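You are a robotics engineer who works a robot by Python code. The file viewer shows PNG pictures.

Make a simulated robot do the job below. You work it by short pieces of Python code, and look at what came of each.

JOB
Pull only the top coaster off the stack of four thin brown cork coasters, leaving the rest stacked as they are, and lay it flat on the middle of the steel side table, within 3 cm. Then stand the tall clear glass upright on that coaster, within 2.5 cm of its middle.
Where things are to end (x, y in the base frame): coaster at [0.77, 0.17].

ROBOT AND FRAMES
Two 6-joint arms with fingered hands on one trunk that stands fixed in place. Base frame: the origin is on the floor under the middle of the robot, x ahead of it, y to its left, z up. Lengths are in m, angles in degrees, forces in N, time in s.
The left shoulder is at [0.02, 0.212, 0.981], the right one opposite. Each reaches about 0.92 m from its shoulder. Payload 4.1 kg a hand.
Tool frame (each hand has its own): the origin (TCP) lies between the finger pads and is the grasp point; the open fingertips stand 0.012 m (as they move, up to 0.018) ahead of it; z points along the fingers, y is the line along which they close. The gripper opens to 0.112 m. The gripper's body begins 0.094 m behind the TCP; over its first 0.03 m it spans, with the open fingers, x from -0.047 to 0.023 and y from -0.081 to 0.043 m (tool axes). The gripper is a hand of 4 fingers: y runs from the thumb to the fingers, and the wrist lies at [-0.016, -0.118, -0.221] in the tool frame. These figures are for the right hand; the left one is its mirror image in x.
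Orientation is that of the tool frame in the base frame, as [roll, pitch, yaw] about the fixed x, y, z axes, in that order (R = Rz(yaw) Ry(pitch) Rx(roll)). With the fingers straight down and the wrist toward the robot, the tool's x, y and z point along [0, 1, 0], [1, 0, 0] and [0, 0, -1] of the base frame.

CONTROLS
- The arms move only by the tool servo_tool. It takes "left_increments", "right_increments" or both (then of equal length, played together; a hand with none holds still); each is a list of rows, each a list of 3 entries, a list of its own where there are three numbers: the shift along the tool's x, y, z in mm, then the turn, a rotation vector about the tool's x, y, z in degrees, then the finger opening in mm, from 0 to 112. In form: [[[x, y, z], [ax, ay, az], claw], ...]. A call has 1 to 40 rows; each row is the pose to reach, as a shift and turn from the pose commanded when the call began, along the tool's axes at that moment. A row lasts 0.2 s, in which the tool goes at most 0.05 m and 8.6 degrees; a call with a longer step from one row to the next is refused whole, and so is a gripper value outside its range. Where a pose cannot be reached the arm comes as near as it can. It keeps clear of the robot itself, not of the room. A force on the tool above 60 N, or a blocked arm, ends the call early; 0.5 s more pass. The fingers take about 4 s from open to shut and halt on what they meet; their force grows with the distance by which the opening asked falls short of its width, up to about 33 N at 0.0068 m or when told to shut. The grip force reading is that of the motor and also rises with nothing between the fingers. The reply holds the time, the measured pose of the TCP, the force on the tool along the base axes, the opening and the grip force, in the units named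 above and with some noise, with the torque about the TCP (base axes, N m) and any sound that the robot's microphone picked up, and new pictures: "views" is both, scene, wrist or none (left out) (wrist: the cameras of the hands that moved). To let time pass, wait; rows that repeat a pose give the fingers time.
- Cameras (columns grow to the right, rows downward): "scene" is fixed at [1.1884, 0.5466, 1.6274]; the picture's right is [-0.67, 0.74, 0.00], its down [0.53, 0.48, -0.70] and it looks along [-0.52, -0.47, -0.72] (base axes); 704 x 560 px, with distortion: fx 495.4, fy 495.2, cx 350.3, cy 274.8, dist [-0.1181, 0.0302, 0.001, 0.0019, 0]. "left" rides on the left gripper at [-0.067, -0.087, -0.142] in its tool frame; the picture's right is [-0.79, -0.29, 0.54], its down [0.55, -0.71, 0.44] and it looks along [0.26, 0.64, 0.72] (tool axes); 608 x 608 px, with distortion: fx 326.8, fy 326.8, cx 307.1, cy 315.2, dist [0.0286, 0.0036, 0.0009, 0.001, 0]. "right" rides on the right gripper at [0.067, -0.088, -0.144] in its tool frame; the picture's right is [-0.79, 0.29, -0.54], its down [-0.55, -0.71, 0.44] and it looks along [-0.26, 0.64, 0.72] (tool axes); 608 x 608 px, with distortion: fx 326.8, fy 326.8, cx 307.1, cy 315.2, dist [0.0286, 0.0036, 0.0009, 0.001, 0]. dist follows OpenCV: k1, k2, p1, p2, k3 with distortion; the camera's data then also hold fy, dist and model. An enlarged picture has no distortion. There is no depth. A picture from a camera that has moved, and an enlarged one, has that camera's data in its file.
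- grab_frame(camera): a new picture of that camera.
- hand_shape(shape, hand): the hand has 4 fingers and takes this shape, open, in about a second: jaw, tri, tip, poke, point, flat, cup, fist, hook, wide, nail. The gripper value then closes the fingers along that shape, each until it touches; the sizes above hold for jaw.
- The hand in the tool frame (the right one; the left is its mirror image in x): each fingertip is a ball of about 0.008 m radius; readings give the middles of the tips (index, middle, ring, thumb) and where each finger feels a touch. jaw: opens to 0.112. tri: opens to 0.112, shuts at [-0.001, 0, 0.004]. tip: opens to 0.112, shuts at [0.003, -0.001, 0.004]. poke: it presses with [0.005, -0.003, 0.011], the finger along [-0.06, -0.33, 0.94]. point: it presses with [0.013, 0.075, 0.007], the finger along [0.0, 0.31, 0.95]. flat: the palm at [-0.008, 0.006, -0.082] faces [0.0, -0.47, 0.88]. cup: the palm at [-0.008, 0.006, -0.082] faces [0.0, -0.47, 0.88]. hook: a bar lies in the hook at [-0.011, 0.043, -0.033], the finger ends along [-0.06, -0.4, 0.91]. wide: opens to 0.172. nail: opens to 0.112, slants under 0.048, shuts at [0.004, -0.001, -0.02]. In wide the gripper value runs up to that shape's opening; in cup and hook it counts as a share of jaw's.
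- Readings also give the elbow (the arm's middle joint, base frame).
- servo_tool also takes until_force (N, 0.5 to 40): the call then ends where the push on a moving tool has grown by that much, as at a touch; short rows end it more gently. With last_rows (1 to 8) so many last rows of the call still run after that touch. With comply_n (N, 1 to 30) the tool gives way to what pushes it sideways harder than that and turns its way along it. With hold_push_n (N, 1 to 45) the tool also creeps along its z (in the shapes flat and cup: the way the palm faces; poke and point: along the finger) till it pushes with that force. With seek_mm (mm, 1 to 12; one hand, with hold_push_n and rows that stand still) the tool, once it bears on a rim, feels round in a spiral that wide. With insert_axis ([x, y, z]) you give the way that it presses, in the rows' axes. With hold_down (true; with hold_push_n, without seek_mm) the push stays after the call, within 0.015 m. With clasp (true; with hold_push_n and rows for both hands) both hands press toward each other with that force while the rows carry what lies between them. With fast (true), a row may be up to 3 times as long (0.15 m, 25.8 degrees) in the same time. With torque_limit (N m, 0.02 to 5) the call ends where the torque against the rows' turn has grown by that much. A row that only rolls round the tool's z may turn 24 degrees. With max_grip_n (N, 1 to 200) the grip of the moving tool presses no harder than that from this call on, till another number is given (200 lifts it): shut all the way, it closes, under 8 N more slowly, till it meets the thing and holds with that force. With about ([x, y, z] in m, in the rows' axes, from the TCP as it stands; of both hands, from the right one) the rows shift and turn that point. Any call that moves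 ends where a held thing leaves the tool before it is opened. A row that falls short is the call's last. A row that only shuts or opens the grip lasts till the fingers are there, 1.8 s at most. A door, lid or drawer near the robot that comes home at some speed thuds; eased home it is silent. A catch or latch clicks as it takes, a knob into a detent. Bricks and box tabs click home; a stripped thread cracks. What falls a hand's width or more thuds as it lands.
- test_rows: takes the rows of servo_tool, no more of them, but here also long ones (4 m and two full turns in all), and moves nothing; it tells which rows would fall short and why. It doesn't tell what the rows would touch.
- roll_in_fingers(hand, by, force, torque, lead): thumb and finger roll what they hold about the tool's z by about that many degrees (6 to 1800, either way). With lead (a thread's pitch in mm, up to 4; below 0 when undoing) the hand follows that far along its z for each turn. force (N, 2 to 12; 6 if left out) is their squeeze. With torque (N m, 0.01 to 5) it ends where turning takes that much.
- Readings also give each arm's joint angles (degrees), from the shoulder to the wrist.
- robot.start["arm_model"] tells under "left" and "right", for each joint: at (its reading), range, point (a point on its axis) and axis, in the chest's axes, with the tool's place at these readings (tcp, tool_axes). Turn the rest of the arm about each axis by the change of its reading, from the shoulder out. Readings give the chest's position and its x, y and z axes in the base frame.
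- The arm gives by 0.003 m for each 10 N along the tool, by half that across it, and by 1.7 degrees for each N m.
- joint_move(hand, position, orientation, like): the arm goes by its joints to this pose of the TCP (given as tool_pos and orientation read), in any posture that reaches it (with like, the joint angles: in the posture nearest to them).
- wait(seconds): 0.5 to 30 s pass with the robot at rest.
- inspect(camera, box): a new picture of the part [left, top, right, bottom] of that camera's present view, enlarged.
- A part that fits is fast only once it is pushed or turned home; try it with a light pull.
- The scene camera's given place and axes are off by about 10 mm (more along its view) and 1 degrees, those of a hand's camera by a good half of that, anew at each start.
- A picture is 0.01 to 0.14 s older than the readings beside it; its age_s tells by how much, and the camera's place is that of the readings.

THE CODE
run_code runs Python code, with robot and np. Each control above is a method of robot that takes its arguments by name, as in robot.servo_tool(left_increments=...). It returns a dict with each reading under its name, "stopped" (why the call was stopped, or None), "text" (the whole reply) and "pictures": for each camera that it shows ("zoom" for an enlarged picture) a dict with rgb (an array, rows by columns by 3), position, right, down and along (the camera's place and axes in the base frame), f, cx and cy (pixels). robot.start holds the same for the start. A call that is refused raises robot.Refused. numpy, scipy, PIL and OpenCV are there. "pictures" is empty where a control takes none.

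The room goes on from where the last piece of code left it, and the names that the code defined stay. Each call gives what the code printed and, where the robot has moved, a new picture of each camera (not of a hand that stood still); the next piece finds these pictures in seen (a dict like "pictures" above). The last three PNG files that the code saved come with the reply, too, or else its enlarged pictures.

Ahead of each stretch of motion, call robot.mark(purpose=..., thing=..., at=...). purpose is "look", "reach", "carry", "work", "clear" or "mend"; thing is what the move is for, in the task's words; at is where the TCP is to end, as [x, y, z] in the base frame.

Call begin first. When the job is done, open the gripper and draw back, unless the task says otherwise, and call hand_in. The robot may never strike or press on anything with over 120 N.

Request:
begin()

```text
The code runs in /workdir/runs/start0.
clock: 0.0
left_tool_pos: [0.4531, 0.2558, 1.1813]
left_orientation: [-180.0, -0.1, 100.6]
left_ft_force: [0.0, -1.0, 0.2]
left_torque: [-0.03, -0.04, 0.02]
left_opening: 0.1115
left_gripper_force: 0.0
left_shape: jaw
left_fingertips: [[-0.0123, 0.0629, 0.004], [0.0111, 0.0643, 0.0045], [0.0342, 0.0636, -0.0001], [-0.0002, -0.0638, 0.0028]]
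left_joint angles: [-27.0, 0.4, 0.0, 97.9, -42.8, 63.0, 44.6]
left_elbow: [0.0529, 0.3195, 1.3357]
right_tool_pos: [0.4454, -0.1281, 1.181]
right_orientation: [-180.0, -0.1, 100.7]
right_ft_force: [-0.2, -0.4, -0.6]
right_torque: [-0.03, 0.0, 0.01]
right_opening: 0.1115
right_gripper_force: 0.0
right_shape: jaw
right_fingertips: [[0.0122, 0.0631, 0.0033], [-0.0113, 0.0652, 0.0041], [-0.0335, 0.0645, -0.0002], [0.0001, -0.0645, 0.0027]]
right_joint angles: [-38.9, 5.4, 0.0, 96.7, -35.8, 59.3, 35.3]
right_elbow: [0.0754, -0.299, 1.3422]
chest position: [0.0004, 0.0007, 0.9806]
chest axes: [[1.0, 0.0, 0.0], [0.0, 1.0, 0.0], [0.0, 0.0, 1.0]]
at 0 s; pictures: scene, right, left
```

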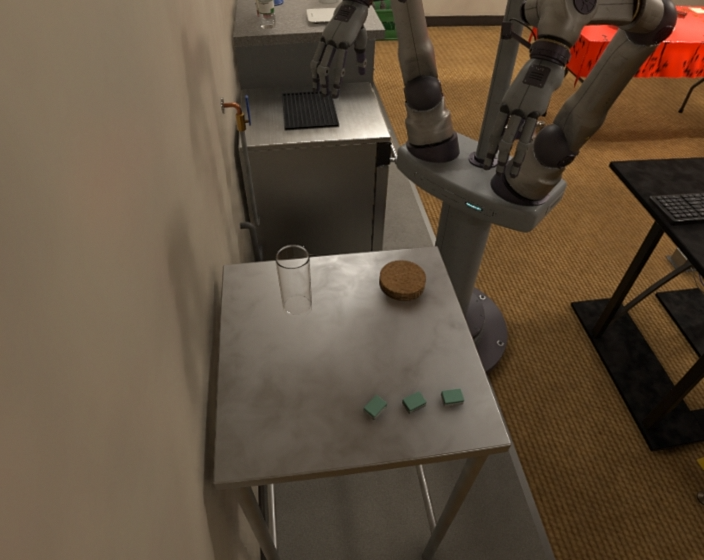

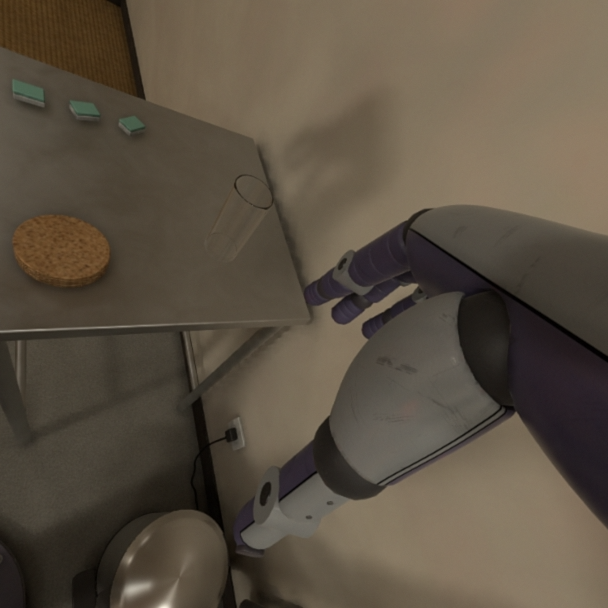

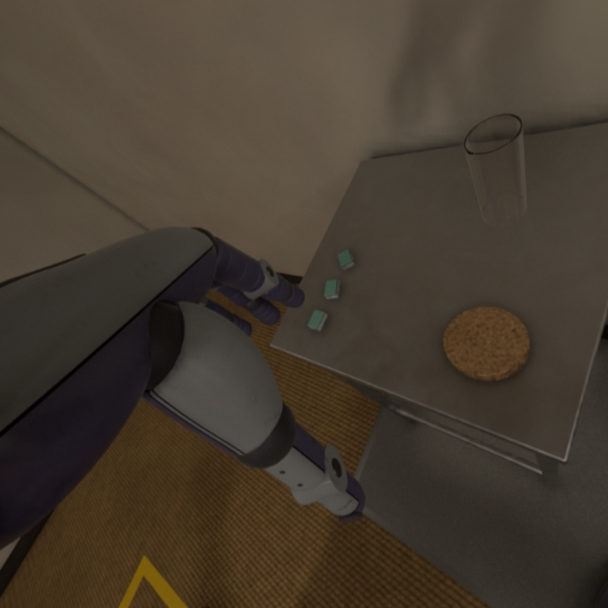

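```python
import numpy as np, cv2, json
from PIL import Image
s=robot.start
print(s.keys())
for k,p in s['pictures'].items():
    print(k,{a:(b if a!='rgb' else b.shape) for a,b in p.items()})
print(json.dumps(s['arm_model'],default=str))
r=robot.inspect(camera='scene',box=[360,240,450,320]); zs=r['pictures']['zoom']
Image.fromarray(zs['rgb']).save('a.png')
print({a:(b if a!='rgb' else b.shape) for a,b in zs.items()})
r=robot.inspect(camera='right',box=[0,190,130,320]); zr=r['pictures']['zoom']
Image.fromarray(zr['rgb']).save('b.png')
r=robot.inspect(camera='left',box=[425,280,550,405]); zl=r['pictures']['zoom']
Image.fromarray(zl['rgb']).save('c.png')
print(r['text'])
```

```text
dict_keys(['stopped', 'text', 'clock', 'left_tool_pos', 'left_orientation', 'left_ft_force', 'left_torque', 'left_opening', 'left_gripper_force', 'left_shape', 'left_fingertips', 'left_joint angles', 'left_elbow', 'right_tool_pos', 'right_orientation', 'right_ft_force', 'right_torque', 'right_opening', 'right_gripper_force', 'right_shape', 'right_fingertips', 'right_joint angles', 'right_elbow', 'chest position', 'chest axes', 'pictures', 'arm_model'])
scene {'position': array([1.1884, 0.5466, 1.6274]), 'right': array([-0.6677,  0.7445,  0.    ]), 'down': array([ 0.5333,  0.4783, -0.6977]), 'along': array([-0.5194, -0.4659, -0.7163]), 'f': 495.4, 'cx': 350.3, 'cy': 274.8, 'fy': 495.2, 'dist': array([-0.1181,  0.0302,  0.001 ,  0.0019,  0.    ]), 'model': 'radial', 'age_s': 0.046, 'rgb': (560, 704, 3)}
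right {'position': array([ 0.3471, -0.0787,  1.3237]), 'right': array([ 0.4283, -0.7262,  0.5378]), 'down': array([-0.5964, -0.6743, -0.4356]), 'along': array([ 0.6789, -0.1343, -0.7218]), 'f': 326.8, 'cx': 307.1, 'cy': 315.2, 'fy': 326.8, 'dist': array([0.0286, 0.0036, 0.0009, 0.001 , 0.    ]), 'model': 'radial', 'age_s': 0.027, 'rgb': (608, 608, 3)}
left {'position': array([0.379 , 0.1765, 1.3227]), 'right': array([-0.1363, -0.8314, -0.5387]), 'down': array([-0.8002,  0.4131, -0.4349]), 'along': array([ 0.5841,  0.3718, -0.7216]), 'f': 326.8, 'cx': 307.1, 'cy': 315.2, 'fy': 326.8, 'dist': array([0.0286, 0.0036, 0.0009, 0.001 , 0.    ]), 'model': 'radial', 'age_s': 0.042, 'rgb': (608, 608, 3)}
{"left": {"at": [-26.99, 0.39, 0.0, 97.86, -42.81, 63.01, 44.63], "range": [[-129.0, 129.0], [-84.0, 118.0], [0.0, 0.0], [2.0, 147.0], [-164.0, 164.0], [-115.0, 115.0], [-172.0, 172.0]], "point": [[0.02, 0.1566, -0.1514], [0.02, 0.2119, 0.0], [0.0207, 0.2499, 0.105], [0.0546, 0.3229, 0.3555], [0.1385, 0.2907, 0.3918], [0.3332, 0.251, 0.4219], [0.3746, 0.2588, 0.366]], "axis": [[0.0, 0.3429, 0.9394], [0.4538, 0.8371, -0.3056], [0.0, 0.0, 0.0], [0.4538, 0.8371, -0.3056], [-0.8819, 0.4711, -0.0192], [0.4199, 0.8031, 0.4227], [-0.5914, -0.1112, 0.7987]], "slides": [false, false, false, false, false, false, false], "tcp": [0.4524, 0.2566, 0.2005], "tool_axes": [[-0.1848, 0.9828, 0.0], [0.9828, 0.1848, 0.0], [0.0, 0.0, -1.0]]}, "right": {"at": [-38.92, 5.36, 0.0, 96.66, -35.81, 59.32, 35.26], "range": [[-129.0, 129.0], [-84.0, 118.0], [0.0, 0.0], [2.0, 147.0], [-164.0, 164.0], [-115.0, 115.0], [-172.0, 172.0]], "point": [[0.02, -0.1566, -0.1514], [0.02, -0.2119, 0.0], [0.0281, -0.2439, 0.1067], [0.0752, -0.296, 0.3602], [0.1495, -0.2454, 0.3966], [0.3326, -0.1664, 0.4212], [0.374, -0.1586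, 0.3653]], "axis": [[0.0, 0.3429, -0.9394], [-0.6282, 0.7309, 0.2668], [0.0, 0.0, 0.0], [-0.6282, 0.7309, 0.2668], [0.761, 0.6486, 0.0151], [-0.6043, 0.7171, -0.3474], [0.5914, 0.1114, -0.7987]], "slides": [false, false, false, false, false, false, false], "tcp": [0.4457, -0.1283, 0.1998], "tool_axes": [[-0.1851, 0.9827, 0.0], [0.9827, 0.1851, 0.0], [0.0, 0.0, -1.0]]}}
{'position': array([1.1884, 0.5466, 1.6274]), 'right': array([-0.6677,  0.7445,  0.    ]), 'down': array([ 0.5333,  0.4783, -0.6977]), 'along': array([-0.5194, -0.4659, -0.7163]), 'f': 3467.8, 'cx': -32.7, 'cy': 245.2, 'age_s': 0.046, 'rgb': (563, 704, 3)}
4.90 times; it has an f, cx and cy of its own
at 0 s; pictures: a.png, b.png, c.png
```

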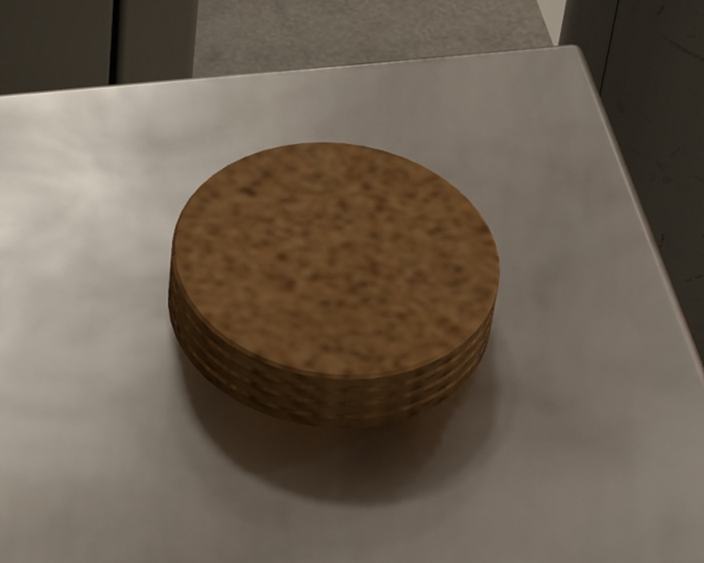

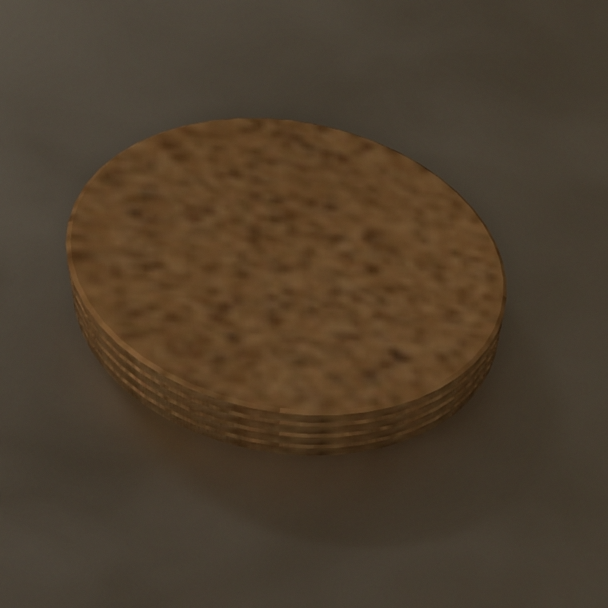

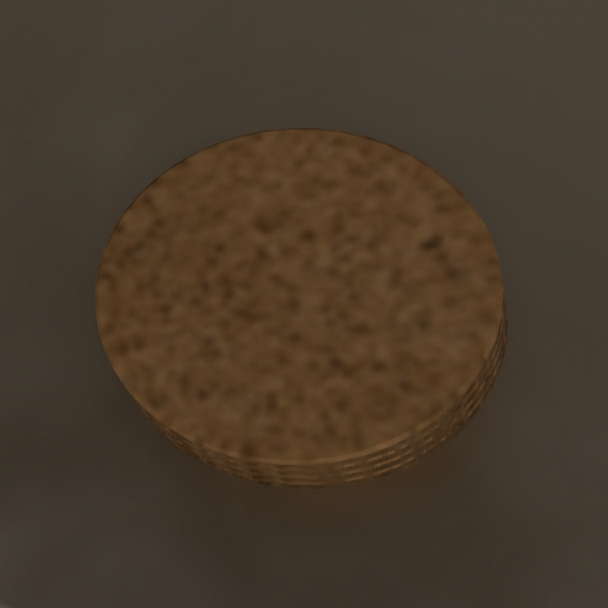

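```python
r=robot.inspect(camera='scene',box=[240,230,350,325]); gs=r['pictures']['zoom']
Image.fromarray(gs['rgb']).save('a.png')
r=robot.inspect(camera='right',box=[180,160,300,280]); gr=r['pictures']['zoom']
Image.fromarray(gr['rgb']).save('b.png')
r=robot.inspect(camera='left',box=[430,100,570,240]); gl=r['pictures']['zoom']
Image.fromarray(gl['rgb']).save('c.png')
```

```text
at 0 s; pictures: a.png, b.png, c.png
```

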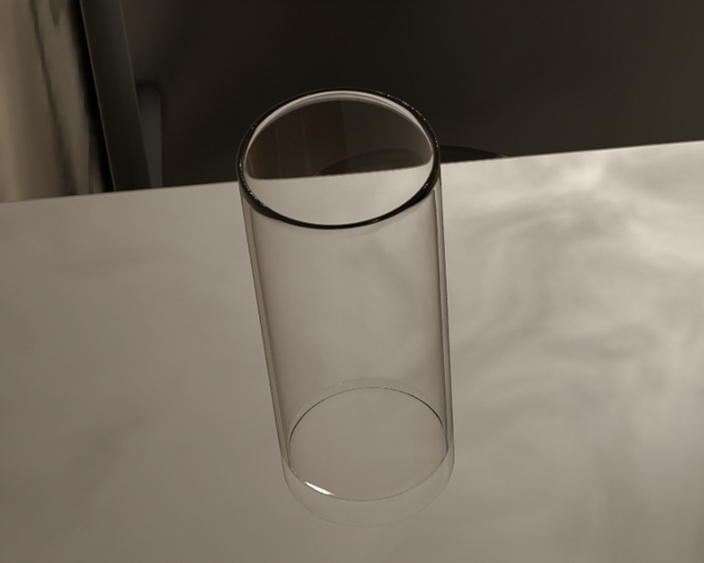

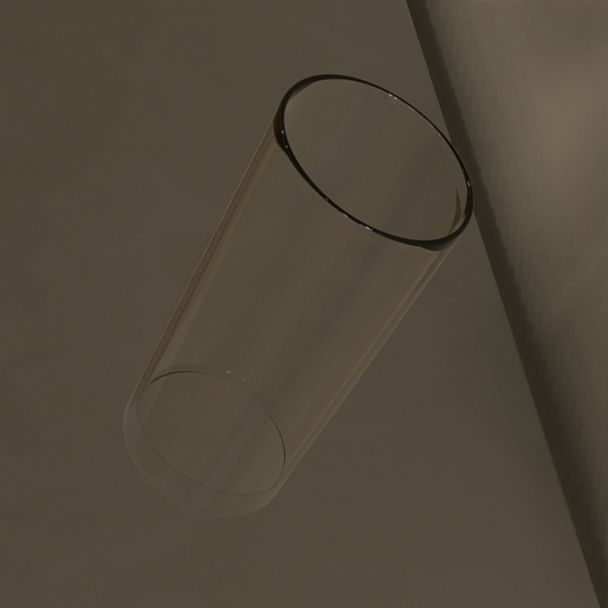

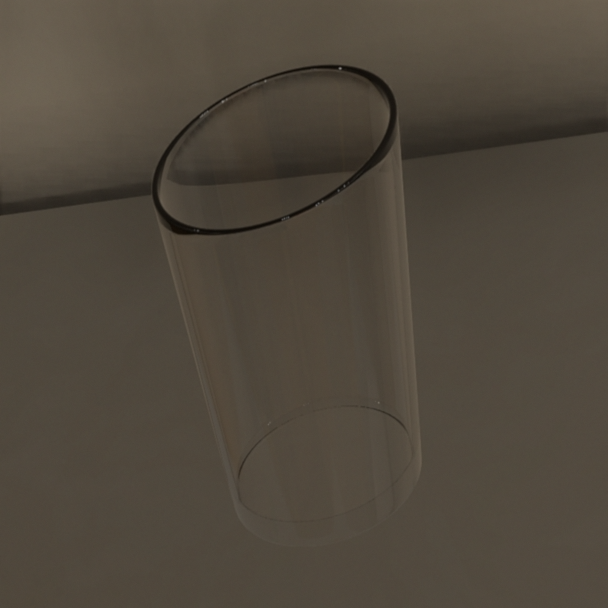

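```python
from scipy.optimize import least_squares
from scipy.spatial.transform import Rotation as Rot
def ray(p,u,v):
    if 'dist' in p:
        K=np.array([[p['f'],0,p['cx']],[0,p.get('fy',p['f']),p['cy']],[0,0,1]])
        x,y=cv2.undistortPoints(np.array([[[u,v]]],float),K,np.array(p['dist'],float))[0,0]
    else:
        x=(u-p['cx'])/p['f']; y=(v-p['cy'])/p['f']
    d=x*np.array(p['right'])+y*np.array(p['down'])+np.array(p['along'])
    return np.array(p['position']),d/np.linalg.norm(d)
def proj(p,X):
    X=np.atleast_2d(X)-p['position']
    c=np.stack([X@p['right'],X@p['down'],X@p['along']],1)
    if 'dist' in p:
        K=np.array([[p['f'],0,p['cx']],[0,p.get('fy',p['f']),p['cy']],[0,0,1]])
        return cv2.projectPoints(c,np.zeros(3),np.zeros(3),K,np.array(p['dist'],float))[0][:,0]
    return np.stack([p['f']*c[:,0]/c[:,2]+p['cx'],p['f']*c[:,1]/c[:,2]+p['cy']],1)
def onz(p,u,v,z):
    o,d=ray(p,u,v); return o+d*(z-o[2])/d[2]
def tri(obs):
    A=np.zeros((3,3));b=np.zeros(3)
    rs=[ray(*o) for o in obs]
    for o,d in rs:
        M=np.eye(3)-np.outer(d,d);A+=M;b+=M@o
    X=np.linalg.solve(A,b)
    return X,[round(float(np.linalg.norm(np.cross(X-o,d))),4) for o,d in rs]
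np.set_printoptions(precision=4,suppress=True)
P=s['pictures']
top={'s':(zs,[(173,250),(180,215),(215,172),(270,148),(325,142),(400,157),(460,195),(492,238),(499,270),(485,320),(440,358),(350,377),(280,367),(215,328),(183,288)]),
'r':(zr,[(66,243),(75,195),(120,150),(190,123),(250,118),(330,128),(410,160),(470,210),(499,260),(504,295),(485,350),(420,397),(330,414),(230,404),(140,365),(85,305)]),
'l':(zl,[(96,300),(108,240),(150,185),(220,143),(300,128),(380,141),(450,183),(492,243),(503,298),(485,365),(420,432),(300,462),(210,448),(140,402),(105,350)])}
rim={'s':(gs,[(237,168),(255,124),(295,96),(340,88),(390,97),(425,122),(441,158),(425,197),(380,222),(330,229),(280,220),(247,195)]),
'r':(gr,[(274,125),(288,90),(330,74),(390,93),(440,130),(468,175),(473,205),(460,238),(432,250),(370,232),(320,198),(285,158)]),
'l':(gl,[(152,192),(165,150),(205,109),(265,78),(330,65),(375,75),(397,110),(385,160),(340,195),(285,222),(220,235),(175,233)])}
def fitc(D,x0,keys=None):
    def res(x):
        out=[]
        for k,(p,pts) in D.items():
            if keys and k not in keys: continue
            for u,v in pts:
                X=onz(p,u,v,x[2]); out.append(np.hypot(*(X[:2]-x[:2]))-x[3])
        return out
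    f=least_squares(res,x0); return f.x,np.sqrt(np.mean(f.fun**2))
for ks in ['srl','rl','sr','sl']:
    print(ks,fitc(top,[.6,0,.85,.05],ks),fitc(rim,[.8,0,.95,.03],ks))
print('corner far right (x+,y-)',tri([(P['scene'],223,266),(P['right'],310,320)]))
print('corner x+,y+',tri([(P['scene'],215,482),(P['right'],254,139),(P['left'],362,162)]))
print('corner x-,y+',tri([(P['scene'],510,444),(P['left'],272,345)]))
print('corner x-,y-',tri([(P['scene'],437,247),(P['left'],566,460)]))
for o in [[(375,405),(131,123),(345,258)],[(414,400),(84,108),(332,288)],[(452,395),(28,90),(316,319)]]:
    print(tri([(P['scene'],*o[0]),(P['right'],*o[1]),(P['left'],*o[2])]))
```

```text
srl (array([0.5692, 0.1532, 0.8768, 0.0496]), np.float64(0.006230801133442231)) (array([0.7673, 0.0386, 1.0009, 0.0325]), np.float64(0.005577648073594107))
rl (array([0.5697, 0.1593, 0.8702, 0.0501]), np.float64(0.003964303297881376)) (array([0.7797, 0.0434, 0.9901, 0.0331]), np.float64(0.0008995180486655747))
sr (array([0.5671, 0.1501, 0.8757, 0.0502]), np.float64(0.006168769004221798)) (array([0.7674, 0.0345, 1.0017, 0.0324]), np.float64(0.004108128443778065))
sl (array([0.5744, 0.1526, 0.8806, 0.0486]), np.float64(0.005159215263263615)) (array([0.768 , 0.0383, 1.0012, 0.0324]), np.float64(0.006727666024422169))
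corner far right (x+,y-) (array([ 0.7944, -0.183 ,  0.8497]), [0.0065, 0.0065])
corner x+,y+ (array([1.1079, 0.2006, 0.8533]), [0.0111, 0.0022, 0.009])
corner x-,y+ (array([0.7359, 0.508 , 0.8475]), [0.0054, 0.0054])
corner x-,y- (array([0.4283, 0.1396, 0.8571]), [0.0053, 0.0053])
(array([0.8349, 0.3028, 0.8678]), [0.0126, 0.0086, 0.0044])
(array([0.7813, 0.3456, 0.8675]), [0.0121, 0.0094, 0.0028])
(array([0.7287, 0.3897, 0.8684]), [0.0126, 0.0097, 0.0034])
at 0 s; pictures: none, as the robot has not moved
```

```python
r=robot.inspect(camera='left',box=[210,240,320,350]); f1=r['pictures']['zoom']
r=robot.inspect(camera='left',box=[280,430,390,540]); f2=r['pictures']['zoom']
r=robot.inspect(camera='scene',box=[440,80,570,185]); f3=r['pictures']['zoom']
def Rm(o): return Rot.from_euler('xyz',o,degrees=True).as_matrix()
def tipsW(r,h='left'):
    return np.array(r[h+'_tool_pos'])+np.array(r[h+'_fingertips'])@Rm(r[h+'_orientation']).T
def bright(a,g=0.6): return (255*(a/255.)**g).astype(np.uint8).copy()
T=tipsW(s)
for n,p in zip('abc',[f1,f2,f3]):
    im=bright(p['rgb'])
    for t,uv in zip(T,proj(p,T)):
        rad=p['f']*0.008/((t-p['position'])@p['along'])
        cv2.circle(im,(int(uv[0]),int(uv[1])),int(rad),(0,255,0),1)
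    Image.fromarray(im).save(n+'.png')
print(r.keys())
```

```text
dict_keys(['stopped', 'text', '5.00 times; it has an f, cx and cy of its own', 'pictures'])
at 0 s; pictures: a.png, b.png, c.png
```

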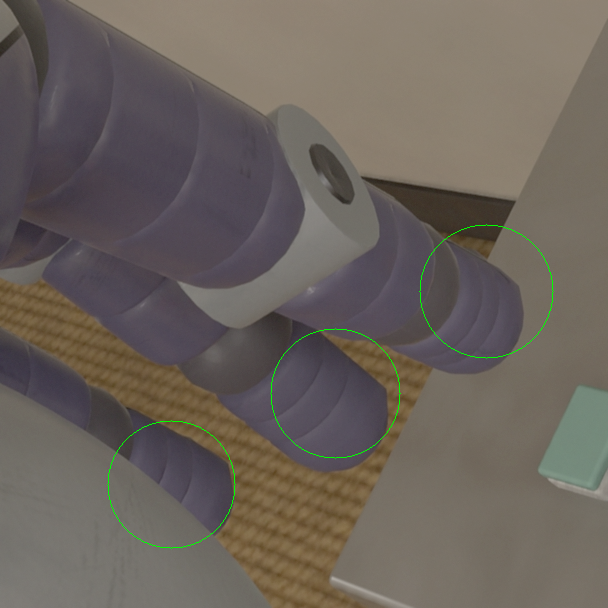

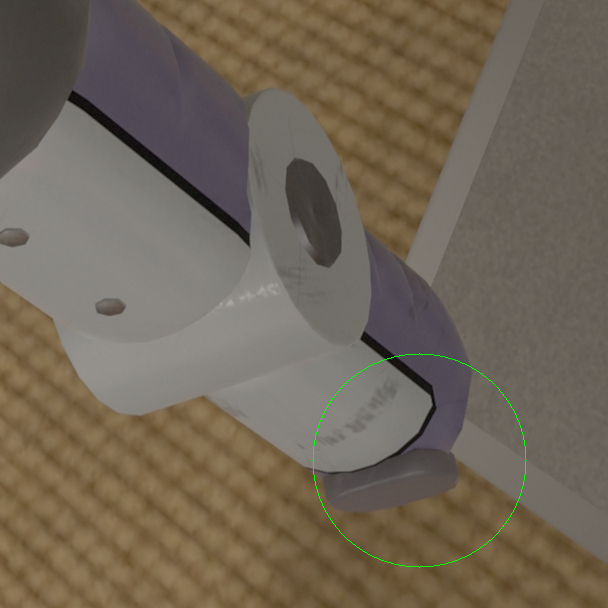

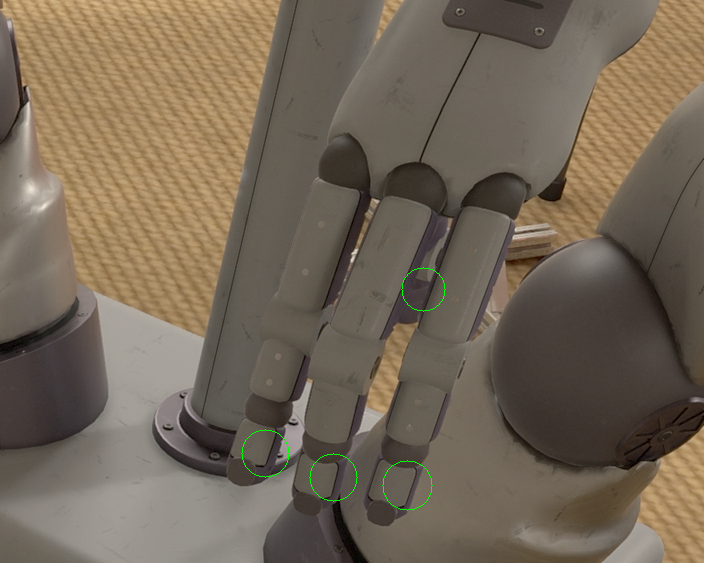

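```python
def zoom(cam,u,v,h=50):
    W,H=(704,560) if cam=='scene' else (608,608)
    l=int(np.clip(u-h,0,W-2*h)); t=int(np.clip(v-h,0,H-2*h))
    return robot.inspect(camera=cam,box=[l,t,l+2*h,t+2*h])['pictures']['zoom']
feats=[('A','scene',223,266),('A','right',310,320),('B','scene',215,482),('B','right',254,139),('B','left',362,162),('C','scene',510,444),('C','left',272,345),('D','scene',437,247),('D','left',566,460)]
tiles=[];FZ=[]
for n,c,u,v in feats:
    z=zoom(c,u,v)
    o,d=ray(P[c],u,v); uv=proj(z,o+d)[0]
    x0,y0=int(uv[0])-50,int(uv[1])-50
    im=np.pad(bright(z['rgb']),((60,60),(60,60),(0,0)))[y0+60:y0+160,x0+60:x0+160]
    im=cv2.resize(im,(300,300),interpolation=cv2.INTER_CUBIC)
    cv2.putText(im,n+c,(3,15),0,.5,(0,255,0))
    tiles.append(im);FZ.append((z,x0,y0))
Image.fromarray(np.vstack([np.hstack(tiles[i:i+3]) for i in (0,3,6)])).save('a.png')
G=[zoom('scene',414,400,55),zoom('right',78,108,75),zoom('left',332,290,50)]
Image.fromarray(np.hstack([np.pad(bright(g['rgb']),((0,720-g['rgb'].shape[0]),(0,720-g['rgb'].shape[1]),(0,0))) for g in G[:2]])).save('b.png')
Image.fromarray(bright(G[2]['rgb'])).save('c.png')
```

```text
at 0 s; pictures: a.png, b.png, c.png
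```

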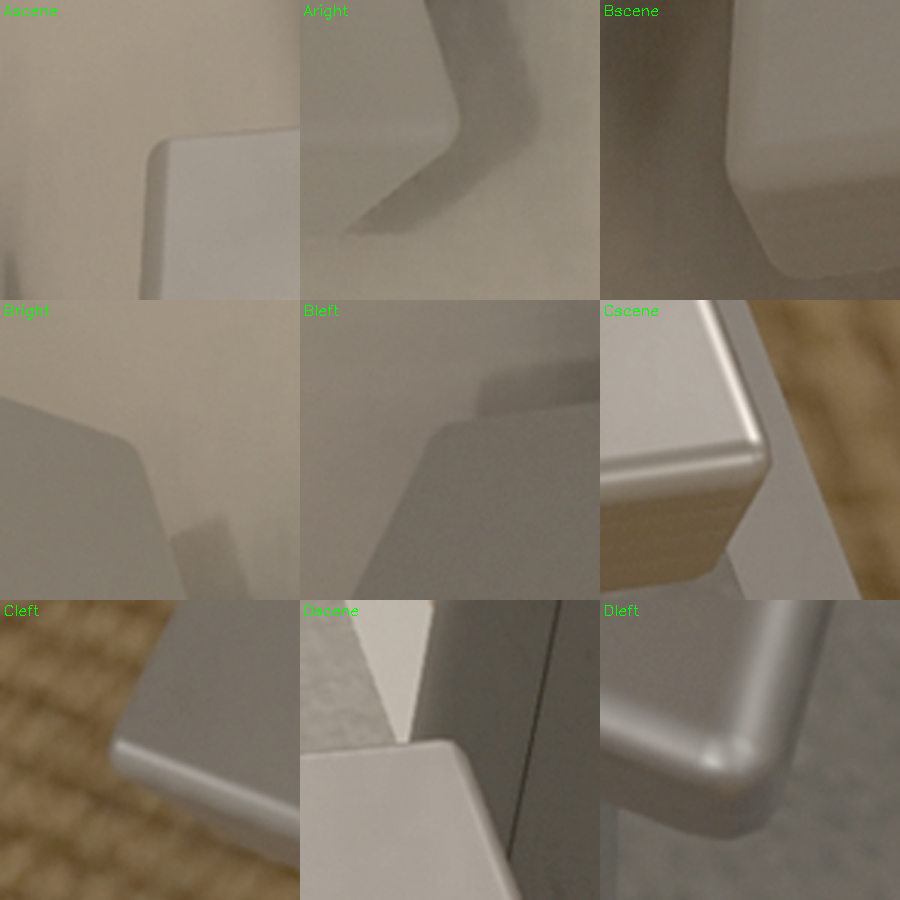

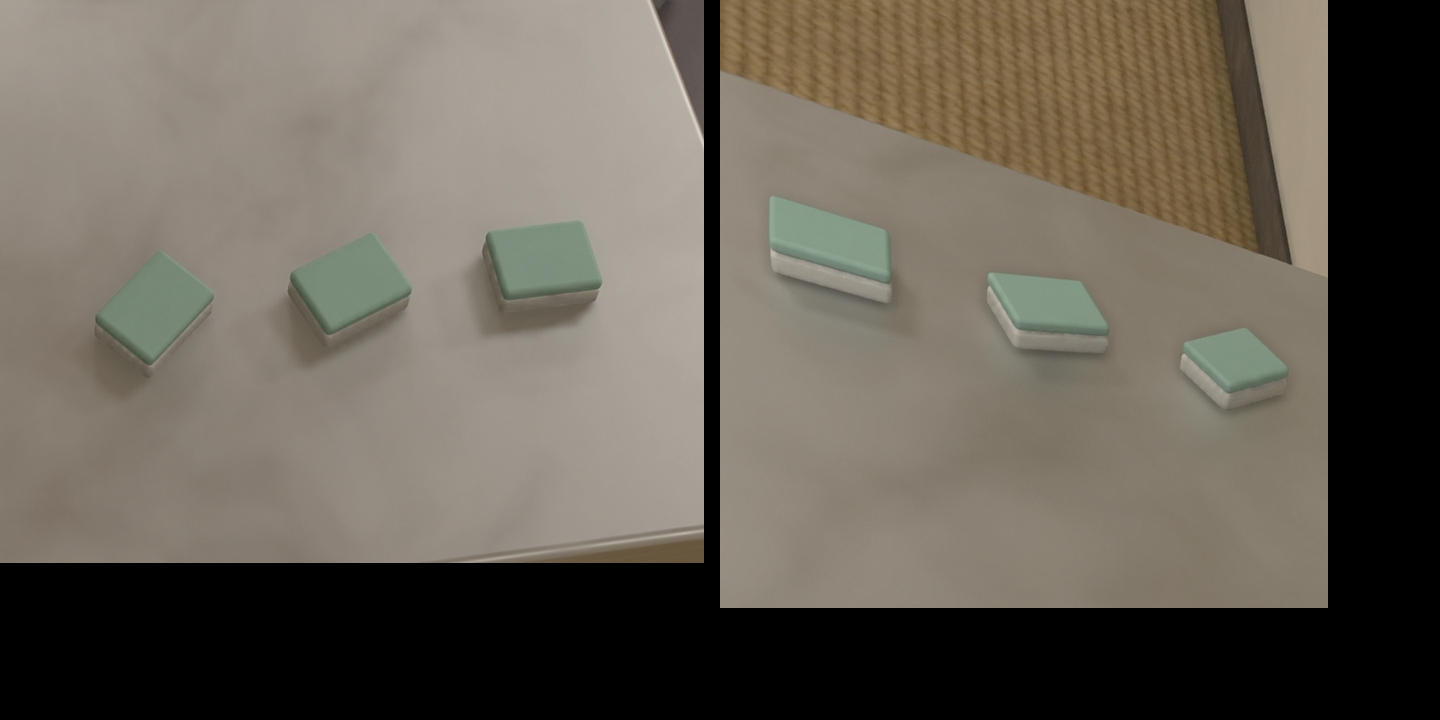

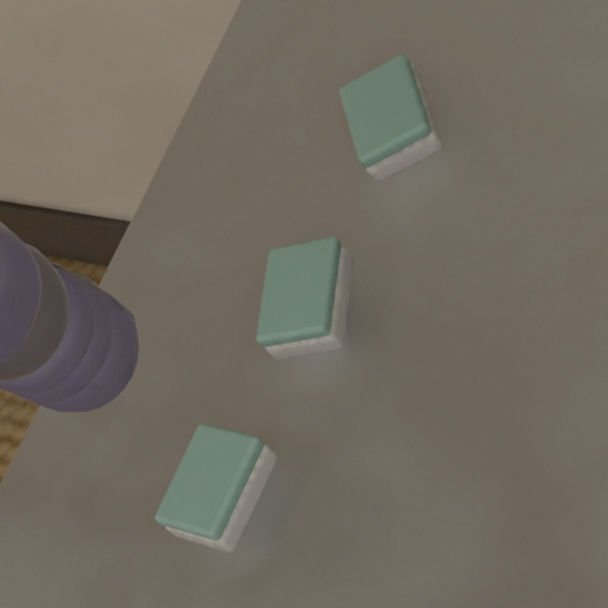

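```python
cor=[(157,147),(452,128),(135,165),(134,446),(138,432),(158,152),(120,148),(152,147),(138,162)]
PT={}
for (n,c,_,_),(z,x0,y0),(a,b) in zip(feats,FZ,cor):
    PT.setdefault(n,[]).append((c,z,x0+a/3,y0+b/3,3.0))
PT['g1']=[('scene',G[0],155,305,2.),('right',G[1],1235-720,357,2.),('left',G[2],383,108,2.)]
PT['g2']=[('scene',G[0],351,282,2.),('right',G[1],1048-720,299,2.),('left',G[2],297,288,2.)]
PT['g3']=[('scene',G[0],544,257,2.),('right',G[1],829-720,235,2.),('left',G[2],208,479,2.)]
nm={'s':'scene','r':'right','l':'left'}
CI={'top':[(nm[k],p,pts) for k,(p,pts) in top.items()],'rim':[(nm[k],p,pts) for k,(p,pts) in rim.items()]}
CI0={'top':[.57,.155,.872,.05],'rim':[.775,.04,.99,.033]}
KN=[]  # known points: cam, pic, X, u, v, sigma
def corr(p,e):
    R=np.stack([p['right'],p['down'],p['along']],1)
    U,_,Vt=np.linalg.svd(R);R=U@Vt
    q=dict(p); q['position']=p['position']+R@e[:3]
    R2=R@Rot.from_rotvec(e[3:]).as_matrix()
    q['right'],q['down'],q['along']=R2.T
    return q
cams=['scene','right','left']
def bundle():
    pn=list(PT);cn=list(CI)
    x0=np.concatenate([np.zeros(18)]+[tri([(o[1],o[2],o[3]) for o in PT[n]])[0] for n in pn]+[CI0[n] for n in cn])
    def un(x):
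        E={c:x[6*i:6*i+6] for i,c in enumerate(cams)}
        X={n:x[18+3*i:21+3*i] for i,n in enumerate(pn)}
        k=18+3*len(pn)
        C={n:x[k+4*i:k+4*i+4] for i,n in enumerate(cn)}
        return E,X,C
    def res(x):
        E,X,C=un(x);o=[]
        for c in cams:
            k=1 if c=='scene' else .55
            o+=list(E[c][:3]/(k*np.array([.007,.007,.012])))+list(E[c][3:]/(k*np.radians(.8)))
        for n in pn:
            for c,p,u,v,sg in PT[n]: o+=list((proj(corr(p,E[c]),X[n])[0]-[u,v])/sg)
        for c,p,Xk,u,v,sg in KN: o+=list((proj(corr(p,E[c]),Xk)[0]-[u,v])/sg)
        for n in cn:
            for c,p,pts in CI[n]:
                q=corr(p,E[c])
                for u,v in pts:
                    Y=onz(q,u,v,C[n][2]);o.append((np.hypot(*(Y[:2]-C[n][:2]))-C[n][3])/.001)
        zs_=[X[n][2] for n in 'ABCD'];o+=list((zs_-np.mean(zs_))/.001)
        zs_=[X[n][2] for n in ['g1','g2','g3']];o+=list((zs_-np.mean(zs_))/.0005)
        return np.array(o)
    f=least_squares(res,x0,x_scale=.01)
    sd=np.sqrt(np.diag(np.linalg.inv(f.jac.T@f.jac)))
    print('chi2',round(2*f.cost,1),len(f.fun)-len(x0))
    return un(f.x),un(sd)
(E,X,C),(sE,sX,sC)=bundle()
print(E,X,C,sC,sep='\n')
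print('centre',np.mean([X[n] for n in 'ABCD'],0))
# stack height
for c,p,uv in [('scene',zs,(345,427)),('right',zr,(320,455)),('left',zl,(300,487))]:
    q=corr(p,E[c])
    f=least_squares(lambda z:np.hypot(*(onz(q,*uv,z[0])[:2]-C['top'][:2]))-C['top'][3],[.85]);print(c,f.x,C['top'][2]-f.x)
```

```text
chi2 1102.2 96
{'scene': array([ 0.0182, -0.016 , -0.0022, -0.0035, -0.0133,  0.0063]), 'right': array([-0.0027, -0.0037,  0.0255,  0.0449,  0.0104,  0.0325]), 'left': array([ 0.0031, -0.0026, -0.0126,  0.0459, -0.027 ,  0.0092])}
{'A': array([ 0.8064, -0.1744,  0.8896]), 'B': array([1.1033, 0.1965, 0.8756]), 'C': array([0.7491, 0.5048, 0.8873]), 'D': array([0.4389, 0.1458, 0.8842]), 'g1': array([0.845 , 0.3003, 0.9057]), 'g2': array([0.7945, 0.3436, 0.9055]), 'g3': array([0.743 , 0.3864, 0.9051])}
{'top': array([0.5825, 0.1547, 0.9074, 0.0474]), 'rim': array([0.7693, 0.0402, 1.0268, 0.0315])}
{'top': array([0.0037, 0.003 , 0.0055, 0.0005]), 'rim': array([0.0046, 0.0031, 0.0045, 0.0003])}
centre [0.7744 0.1682 0.8842]
scene [0.8864] [0.021]
right [0.8875] [0.0199]
left [0.8837] [0.0237]
at 0 s; pictures: none, as the robot has not moved
```

```python
for n in PT:
    for c,p,u,v,sg in PT[n]: print(n,c,proj(corr(p,E[c]),X[n])[0]-[u,v],p['position'],p['along'],p['f'],p['cx'],p['cy'])
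for n in CI:
    for c,p,pts in CI[n]:
        q=corr(p,E[c]);print(n,c,np.array([np.hypot(*(onz(q,u,v,C[n][2])[:2]-C[n][:2]))-C[n][3] for u,v in pts]).round(4)*1000,p['position'],p['along'])
```

```text
A scene [-23.4413   0.3026] [1.1884 0.5466 1.6274] [-0.5194 -0.4659 -0.7163] 2740.2 1066.4 331.7
A right [-24.3504  10.358 ] [ 0.3471 -0.0787  1.3237] [ 0.6789 -0.1343 -0.7218] 1987.8 286.5 274.9
B scene [12.7616  3.6229] [1.1884 0.5466 1.6274] [-0.5194 -0.4659 -0.7163] 2529.2 1071.4 -815.2
B right [-15.0682 -34.2053] [ 0.3471 -0.0787  1.3237] [ 0.6789 -0.1343 -0.7218] 1999.0 627.2 1371.3
B left [ 30.9966 -35.53  ] [0.379  0.1765 1.3227] [ 0.5841  0.3718 -0.7216] 1995.8 -28.7 1232.0
C scene [-3.5659  5.5356] [1.1884 0.5466 1.6274] [-0.5194 -0.4659 -0.7163] 2590.1 -508.1 -630.6
C left [4.3644 7.4354] [0.379  0.1765 1.3227] [ 0.5841  0.3718 -0.7216] 1989.4 517.3 123.1
D scene [9.3647 3.1896] [1.1884 0.5466 1.6274] [-0.5194 -0.4659 -0.7163] 2759.5 -135.1 438.6
D left [ 2.6904 -3.0982] [0.379  0.1765 1.3227] [ 0.5841  0.3718 -0.7216] 2022.2 -1205.6 -568.0
g1 scene [-3.7883 -2.6773] [1.1884 0.5466 1.6274] [-0.5194 -0.4659 -0.7163] 2455.6 30.4 -348.8
g1 right [5.4878 4.3265] [ 0.3471 -0.0787  1.3237] [ 0.6789 -0.1343 -0.7218] 1357.8 1231.0 1142.9
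g1 left [-7.4961  7.1365] [0.379  0.1765 1.3227] [ 0.5841  0.3718 -0.7216] 1989.4 152.9 457.1
g2 scene [-2.2963 -3.186 ] [1.1884 0.5466 1.6274] [-0.5194 -0.4659 -0.7163] 2455.6 30.4 -348.8
g2 right [4.8069 5.3704] [ 0.3471 -0.0787  1.3237] [ 0.6789 -0.1343 -0.7218] 1357.8 1231.0 1142.9
g2 left [-8.8003  4.8823] [0.379  0.1765 1.3227] [ 0.5841  0.3718 -0.7216] 1989.4 152.9 457.1
g3 scene [-0.2825 -4.2309] [1.1884 0.5466 1.6274] [-0.5194 -0.4659 -0.7163] 2455.6 30.4 -348.8
g3 right [4.1552 5.0435] [ 0.3471 -0.0787  1.3237] [ 0.6789 -0.1343 -0.7218] 1357.8 1231.0 1142.9
g3 left [-9.0046  2.3718] [0.379  0.1765 1.3227] [ 0.5841  0.3718 -0.7216] 1989.4 152.9 457.1
top scene [ 0.6  1.3  2.1  1.6  1.  -0.4 -1.6 -0.9 -0.5  0.4  0.4 -0.5 -0.3 -1.1
 -0.3] [1.1884 0.5466 1.6274] [-0.5194 -0.4659 -0.7163]
top right [-2.7 -1.8 -0.9  0.3  0.8  1.4  1.3  0.5  0.3  0.4  0.9  1.1  0.7  0.5
 -0.3 -2.3] [ 0.3471 -0.0787  1.3237] [ 0.6789 -0.1343 -0.7218]
top left [ 0.6  0.5 -0.4 -1.1 -1.8 -2.4 -2.7 -2.  -0.8  0.6  2.   1.5  1.8  1.2
  1.1] [0.379  0.1765 1.3227] [ 0.5841  0.3718 -0.7216]
rim scene [-0.4 -0.3  0.5 -0.3 -1.5 -2.1 -0.4  1.   0.1 -0.6 -0.4 -0.5] [1.1884 0.5466 1.6274] [-0.5194 -0.4659 -0.7163]
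rim right [ 0.9 -0.6  0.6  0.2 -0.5 -2.6 -3.2 -1.1  1.1  1.   1.1  1.6] [ 0.3471 -0.0787  1.3237] [ 0.6789 -0.1343 -0.7218]
rim left [-1.3  1.2  3.   2.6  1.4  0.1 -0.3  2.3  0.7 -0.6 -1.9 -0.7] [0.379  0.1765 1.3227] [ 0.5841  0.3718 -0.7216]
at 0 s; pictures: none, as the robot has not moved
```

```python
cor=[(157,147),(452,128),(135,165),(134,146),(138,132),(158,152),(120,148),(152,147),(138,162)]
for n in 'ABCD': PT[n]=[]
for (n,c,_,_),(z,x0,y0),(a,b) in zip(feats,FZ,cor):
    PT[n].append((c,z,x0+a/3,y0+b/3,3.0))
(E,X,C),(sE,sX,sC)=bundle()
print(E,X,C,sC,sep='\n')
print('centre',np.mean([X[n] for n in 'ABCD'],0))
for c,p,uv in [('scene',zs,(345,427)),('right',zr,(320,455)),('left',zl,(300,487))]:
    q=corr(p,E[c])
    f=least_squares(lambda z:np.hypot(*(onz(q,*uv,z[0])[:2]-C['top'][:2]))-C['top'][3],[.85]);print(c,f.x,C['top'][2]-f.x)
```

```text
chi2 262.1 96
{'scene': array([ 0.0208, -0.0001, -0.0156,  0.0046, -0.009 ,  0.0079]), 'right': array([-0.0046, -0.0023,  0.0149,  0.011 , -0.0009,  0.0294]), 'left': array([ 0.0058, -0.0061, -0.0179,  0.0076, -0.025 ,  0.0242])}
{'A': array([ 0.797 , -0.1841,  0.871 ]), 'B': array([1.1103, 0.2021, 0.8673]), 'C': array([0.7424, 0.5186, 0.8687]), 'D': array([0.4231, 0.1462, 0.8682]), 'g1': array([0.8401, 0.3061, 0.8811]), 'g2': array([0.7889, 0.3512, 0.8814]), 'g3': array([0.7366, 0.3959, 0.8814])}
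{'top': array([0.5708, 0.1575, 0.8897, 0.0487]), 'rim': array([0.7631, 0.039 , 1.0102, 0.0318])}
{'top': array([0.0036, 0.0031, 0.0056, 0.0005]), 'rim': array([0.0046, 0.0031, 0.0046, 0.0003])}
centre [0.7682 0.1707 0.8688]
scene [0.8671] [0.0226]
right [0.8696] [0.0202]
left [0.8685] [0.0212]
at 0 s; pictures: none, as the robot has not moved
```

```python
def resid():
  for n in PT:
    for c,p,u,v,sg in PT[n]: print(n,c,(proj(corr(p,E[c]),X[n])[0]-[u,v]).round(1))
  for n in CI:
    for c,p,pts in CI[n]:
        q=corr(p,E[c]);print(n,c,np.array([np.hypot(*(onz(q,u,v,C[n][2])[:2]-C[n][:2]))-C[n][3] for u,v in pts]).round(4)*1000)
resid()
for c in cams:
    p=P[c];R=np.stack([p['right'],p['down'],p['along']],1);print(R.T@R,np.linalg.det(R))
```

```text
A scene [-20.2  -6.3]
A right [-20.2   4.3]
B scene [ 2.1 -0.8]
B right [ 3.6 -5.2]
B left [ 1.7 -0.8]
C scene [ 2.8 -0.3]
C left [ 2.2 -2.4]
D scene [ 2.9 -2.2]
D left [ 0.2 -1.3]
g1 scene [-1.9 -1.5]
g1 right [ 1.2 -0.8]
g1 left [-1.7  2.1]
g2 scene [-2.1 -0.8]
g2 right [0.6 1.6]
g2 left [-2.9  1.9]
g3 scene [-0.8 -0.3]
g3 right [0.  2.6]
g3 left [-2.8  0.4]
top scene [ 0.6  1.1  1.9  1.5  1.  -0.3 -1.4 -0.7 -0.1  1.   1.3  0.6  0.6 -0.6
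 -0.1]
top right [-1.2 -0.1  0.4  0.8  0.7  0.6  0.  -0.7 -0.6 -0.4  0.2  0.3 -0.2 -0.
 -0.2 -1.4]
top left [-0.1  0.1 -0.6 -0.9 -1.  -1.2 -1.2 -0.7  0.1  0.6  0.9 -0.3 -0.1 -0.3
  0. ]
rim scene [ 0.6  1.1  2.2  1.5 -0.1 -1.2 -0.1  1.2  0.4 -0.2  0.2  0.4]
rim right [ 0.3 -0.9 -0.  -0.6 -0.7 -1.7 -1.7  0.1  1.5  0.1 -0.2  0.6]
rim left [ 0.1  1.3  1.5  0.1 -1.1 -1.7 -1.5  1.2 -0.4 -1.3 -1.5  0.6]
[[ 1.0001  0.     -0.0001]
 [ 0.      1.     -0.0001]
 [-0.0001 -0.0001  0.9999]] 0.9999967261089999
[[ 1.     -0.      0.0001]
 [-0.      1.0001  0.0001]
 [ 0.0001  0.0001  0.9999]] 1.0000469457719998
[[ 1.     -0.0001 -0.    ]
 [-0.0001  1.0001  0.    ]
 [-0.      0.      1.0001]] 1.000112799565
at 0 s; pictures: none, as the robot has not moved
```

```python
PT['A']=[(c,z,u,v,60.) for c,z,u,v,_ in PT['A']]
(E,X,C),(sE,sX,sC)=bundle()
print(E,X,C,sC,sep='\n');resid()
Image.fromarray(np.hstack([bright(FZ[0][0]['rgb'])[:560],bright(FZ[1][0]['rgb'])[:560]])).save('a.png')
print([(u,v) for c,z,u,v,_ in PT['A']])
```

```text
chi2 33.3 96
{'scene': array([ 0.0015, -0.0005, -0.0054, -0.0053,  0.0063, -0.0132]), 'right': array([-0.0023, -0.0018,  0.0105, -0.001 ,  0.0068, -0.0013]), 'left': array([ 0.0013, -0.0003, -0.0126, -0.0019,  0.0031,  0.004 ])}
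{'A': array([ 0.8068, -0.194 ,  0.8482]), 'B': array([1.1118, 0.2006, 0.848 ]), 'C': array([0.7332, 0.5157, 0.8481]), 'D': array([0.418 , 0.1383, 0.8484]), 'g1': array([0.8372, 0.303 , 0.8628]), 'g2': array([0.7842, 0.3478, 0.863 ]), 'g3': array([0.7303, 0.392 , 0.863 ])}
{'top': array([0.5685, 0.1519, 0.8732, 0.0494]), 'rim': array([0.7692, 0.0367, 0.9978, 0.0321])}
{'top': array([0.0037, 0.0032, 0.0058, 0.0005]), 'rim': array([0.0046, 0.0033, 0.0047, 0.0003])}
A scene [-47.   -7.3]
A right [-50.   13.8]
B scene [0.3 0.2]
B right [-0.5 -1.2]
B left [ 1.3 -0.9]
C scene [-0.4 -0.2]
C left [-0.7  0.1]
D scene [-0.9  1.1]
D left [-0.   0.4]
g1 scene [ 0.4 -0.4]
g1 right [ 0.9 -0.6]
g1 left [-0.   0.2]
g2 scene [ 0.  -0.1]
g2 right [0.4 0.8]
g2 left [-0.8  0.3]
g3 scene [-0.1  0.1]
g3 right [-0.3  0.7]
g3 left [-0.4 -0.2]
top scene [-0.   0.1  0.6  0.3  0.2 -0.3 -1.  -0.3 -0.   0.5  0.3 -0.3  0.1 -0.8
 -0.4]
top right [-0.5  0.2  0.2  0.2 -0.  -0.  -0.1 -0.4 -0.   0.2  0.5  0.3 -0.3  0.2
  0.5 -0.5]
top left [ 0.2  0.4 -0.1 -0.1  0.1 -0.  -0.3 -0.3  0.   0.3  0.5 -0.5  0.1  0.1
  0.4]
rim scene [-0.4 -0.7  0.4  0.1 -0.6 -1.3 -0.1  0.7 -0.2 -0.7 -0.2 -0.3]
rim right [ 0.8 -0.5  0.1 -0.2  0.6 -0.1 -0.4  0.4  1.  -0.8 -0.6  0.8]
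rim left [-0.4  0.2  0.6  0.2  0.1 -0.2 -0.4  1.8  0.1 -0.5 -0.6  1.3]
[(357.3333333333333, 281.0), (404.66666666666663, 296.6666666666667)]
at 0 s; pictures: a.png
```

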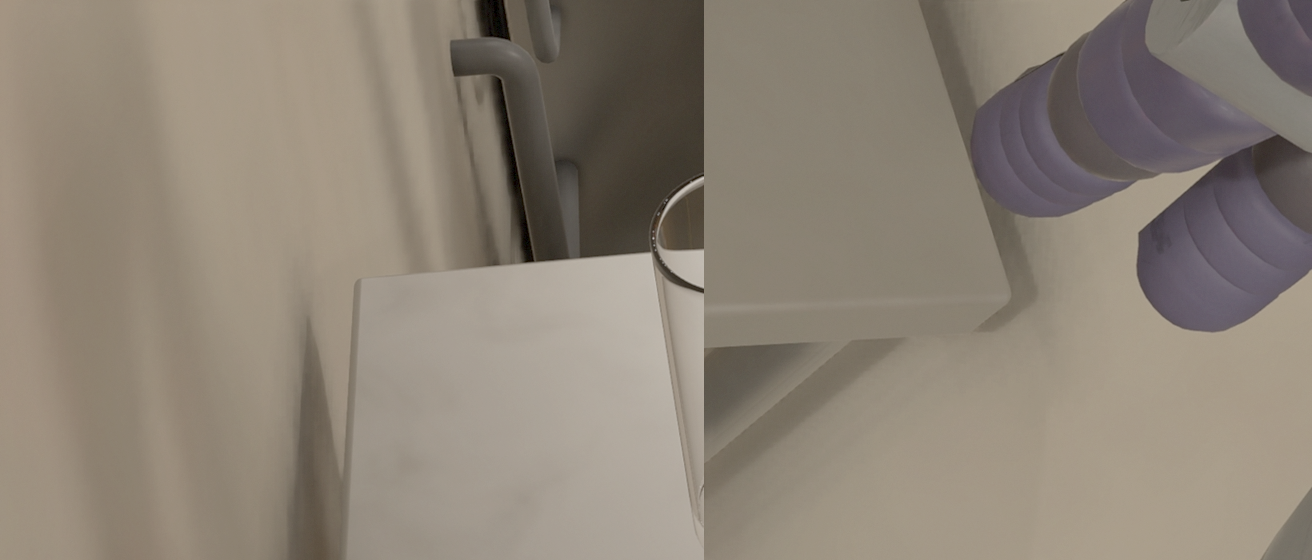

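```python
PT['A']=[('scene',FZ[0][0],357.3,281.,3.),('right',FZ[1][0],304.7,296.7,3.)]
(E,X,C),(sE,sX,sC)=bundle()
print(E,X,C,sC,sep='\n')
print('centre',np.mean([X[n] for n in 'ABCD'],0))
for c,p,uv in [('scene',zs,(345,427)),('right',zr,(320,455)),('left',zl,(300,487))]:
    q=corr(p,E[c])
    f=least_squares(lambda z:np.hypot(*(onz(q,*uv,z[0])[:2]-C['top'][:2]))-C['top'][3],[.85]);print(c,f.x,C['top'][2]-f.x)
def overlay(p,c,T=None,circ=(),g=.6):
    q=corr(p,E[c]);im=bright(p['rgb'],g)
    if T is not None:
      for t,uv in zip(T,proj(q,T)):
        rad=q['f']*0.008/((t-q['position'])@q['along'])
        cv2.circle(im,(int(uv[0]),int(uv[1])),int(rad),(0,255,0),1)
    for cc in circ:
        a=np.linspace(0,2*np.pi,73)
        for uv in proj(q,np.stack([cc[0]+cc[3]*np.cos(a),cc[1]+cc[3]*np.sin(a),cc[2]+0*a],1)):
            cv2.circle(im,(int(round(uv[0])),int(round(uv[1]))),1,(0,255,255),-1)
    return im
f4=robot.inspect(camera='right',box=[290,240,400,350])['pictures']['zoom']
f5=robot.inspect(camera='right',box=[210,460,320,570])['pictures']['zoom']
f6=robot.inspect(camera='scene',box=[280,10,400,110])['pictures']['zoom']
TR=tipsW(s,'right')
def hs(ims):
    H=max(i.shape[0] for i in ims);return np.hstack([np.pad(i,((0,H-i.shape[0]),(0,0),(0,0))) for i in ims])
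Image.fromarray(hs([overlay(f1,'left',T),overlay(f2,'left',T)])).save('a.png')
Image.fromarray(hs([overlay(f4,'right',TR),overlay(f5,'right',TR)])).save('b.png')
Image.fromarray(hs([overlay(f3,'scene',T),overlay(f6,'scene',TR)])).save('c.png')
```

```text
chi2 32.0 96
{'scene': array([ 0.0017, -0.0004, -0.0054, -0.0051,  0.006 , -0.0128]), 'right': array([-0.0022, -0.0017,  0.0105, -0.0013,  0.007 , -0.0016]), 'left': array([ 0.0014, -0.0004, -0.0126, -0.002 ,  0.0035,  0.0039])}
{'A': array([ 0.7962, -0.1777,  0.8479]), 'B': array([1.1118, 0.2003, 0.8478]), 'C': array([0.7333, 0.5154, 0.8478]), 'D': array([0.4179, 0.1381, 0.8482]), 'g1': array([0.8372, 0.3028, 0.8627]), 'g2': array([0.7842, 0.3475, 0.8628]), 'g3': array([0.7303, 0.3918, 0.8628])}
{'top': array([0.5685, 0.1517, 0.8731, 0.0494]), 'rim': array([0.7692, 0.0365, 0.9978, 0.0321])}
{'top': array([0.0037, 0.0031, 0.0057, 0.0005]), 'rim': array([0.0046, 0.0032, 0.0047, 0.0003])}
centre [0.7648 0.169  0.8479]
scene [0.8511] [0.022]
right [0.8513] [0.0218]
left [0.8518] [0.0213]
at 0 s; pictures: a.png, b.png, c.png
```

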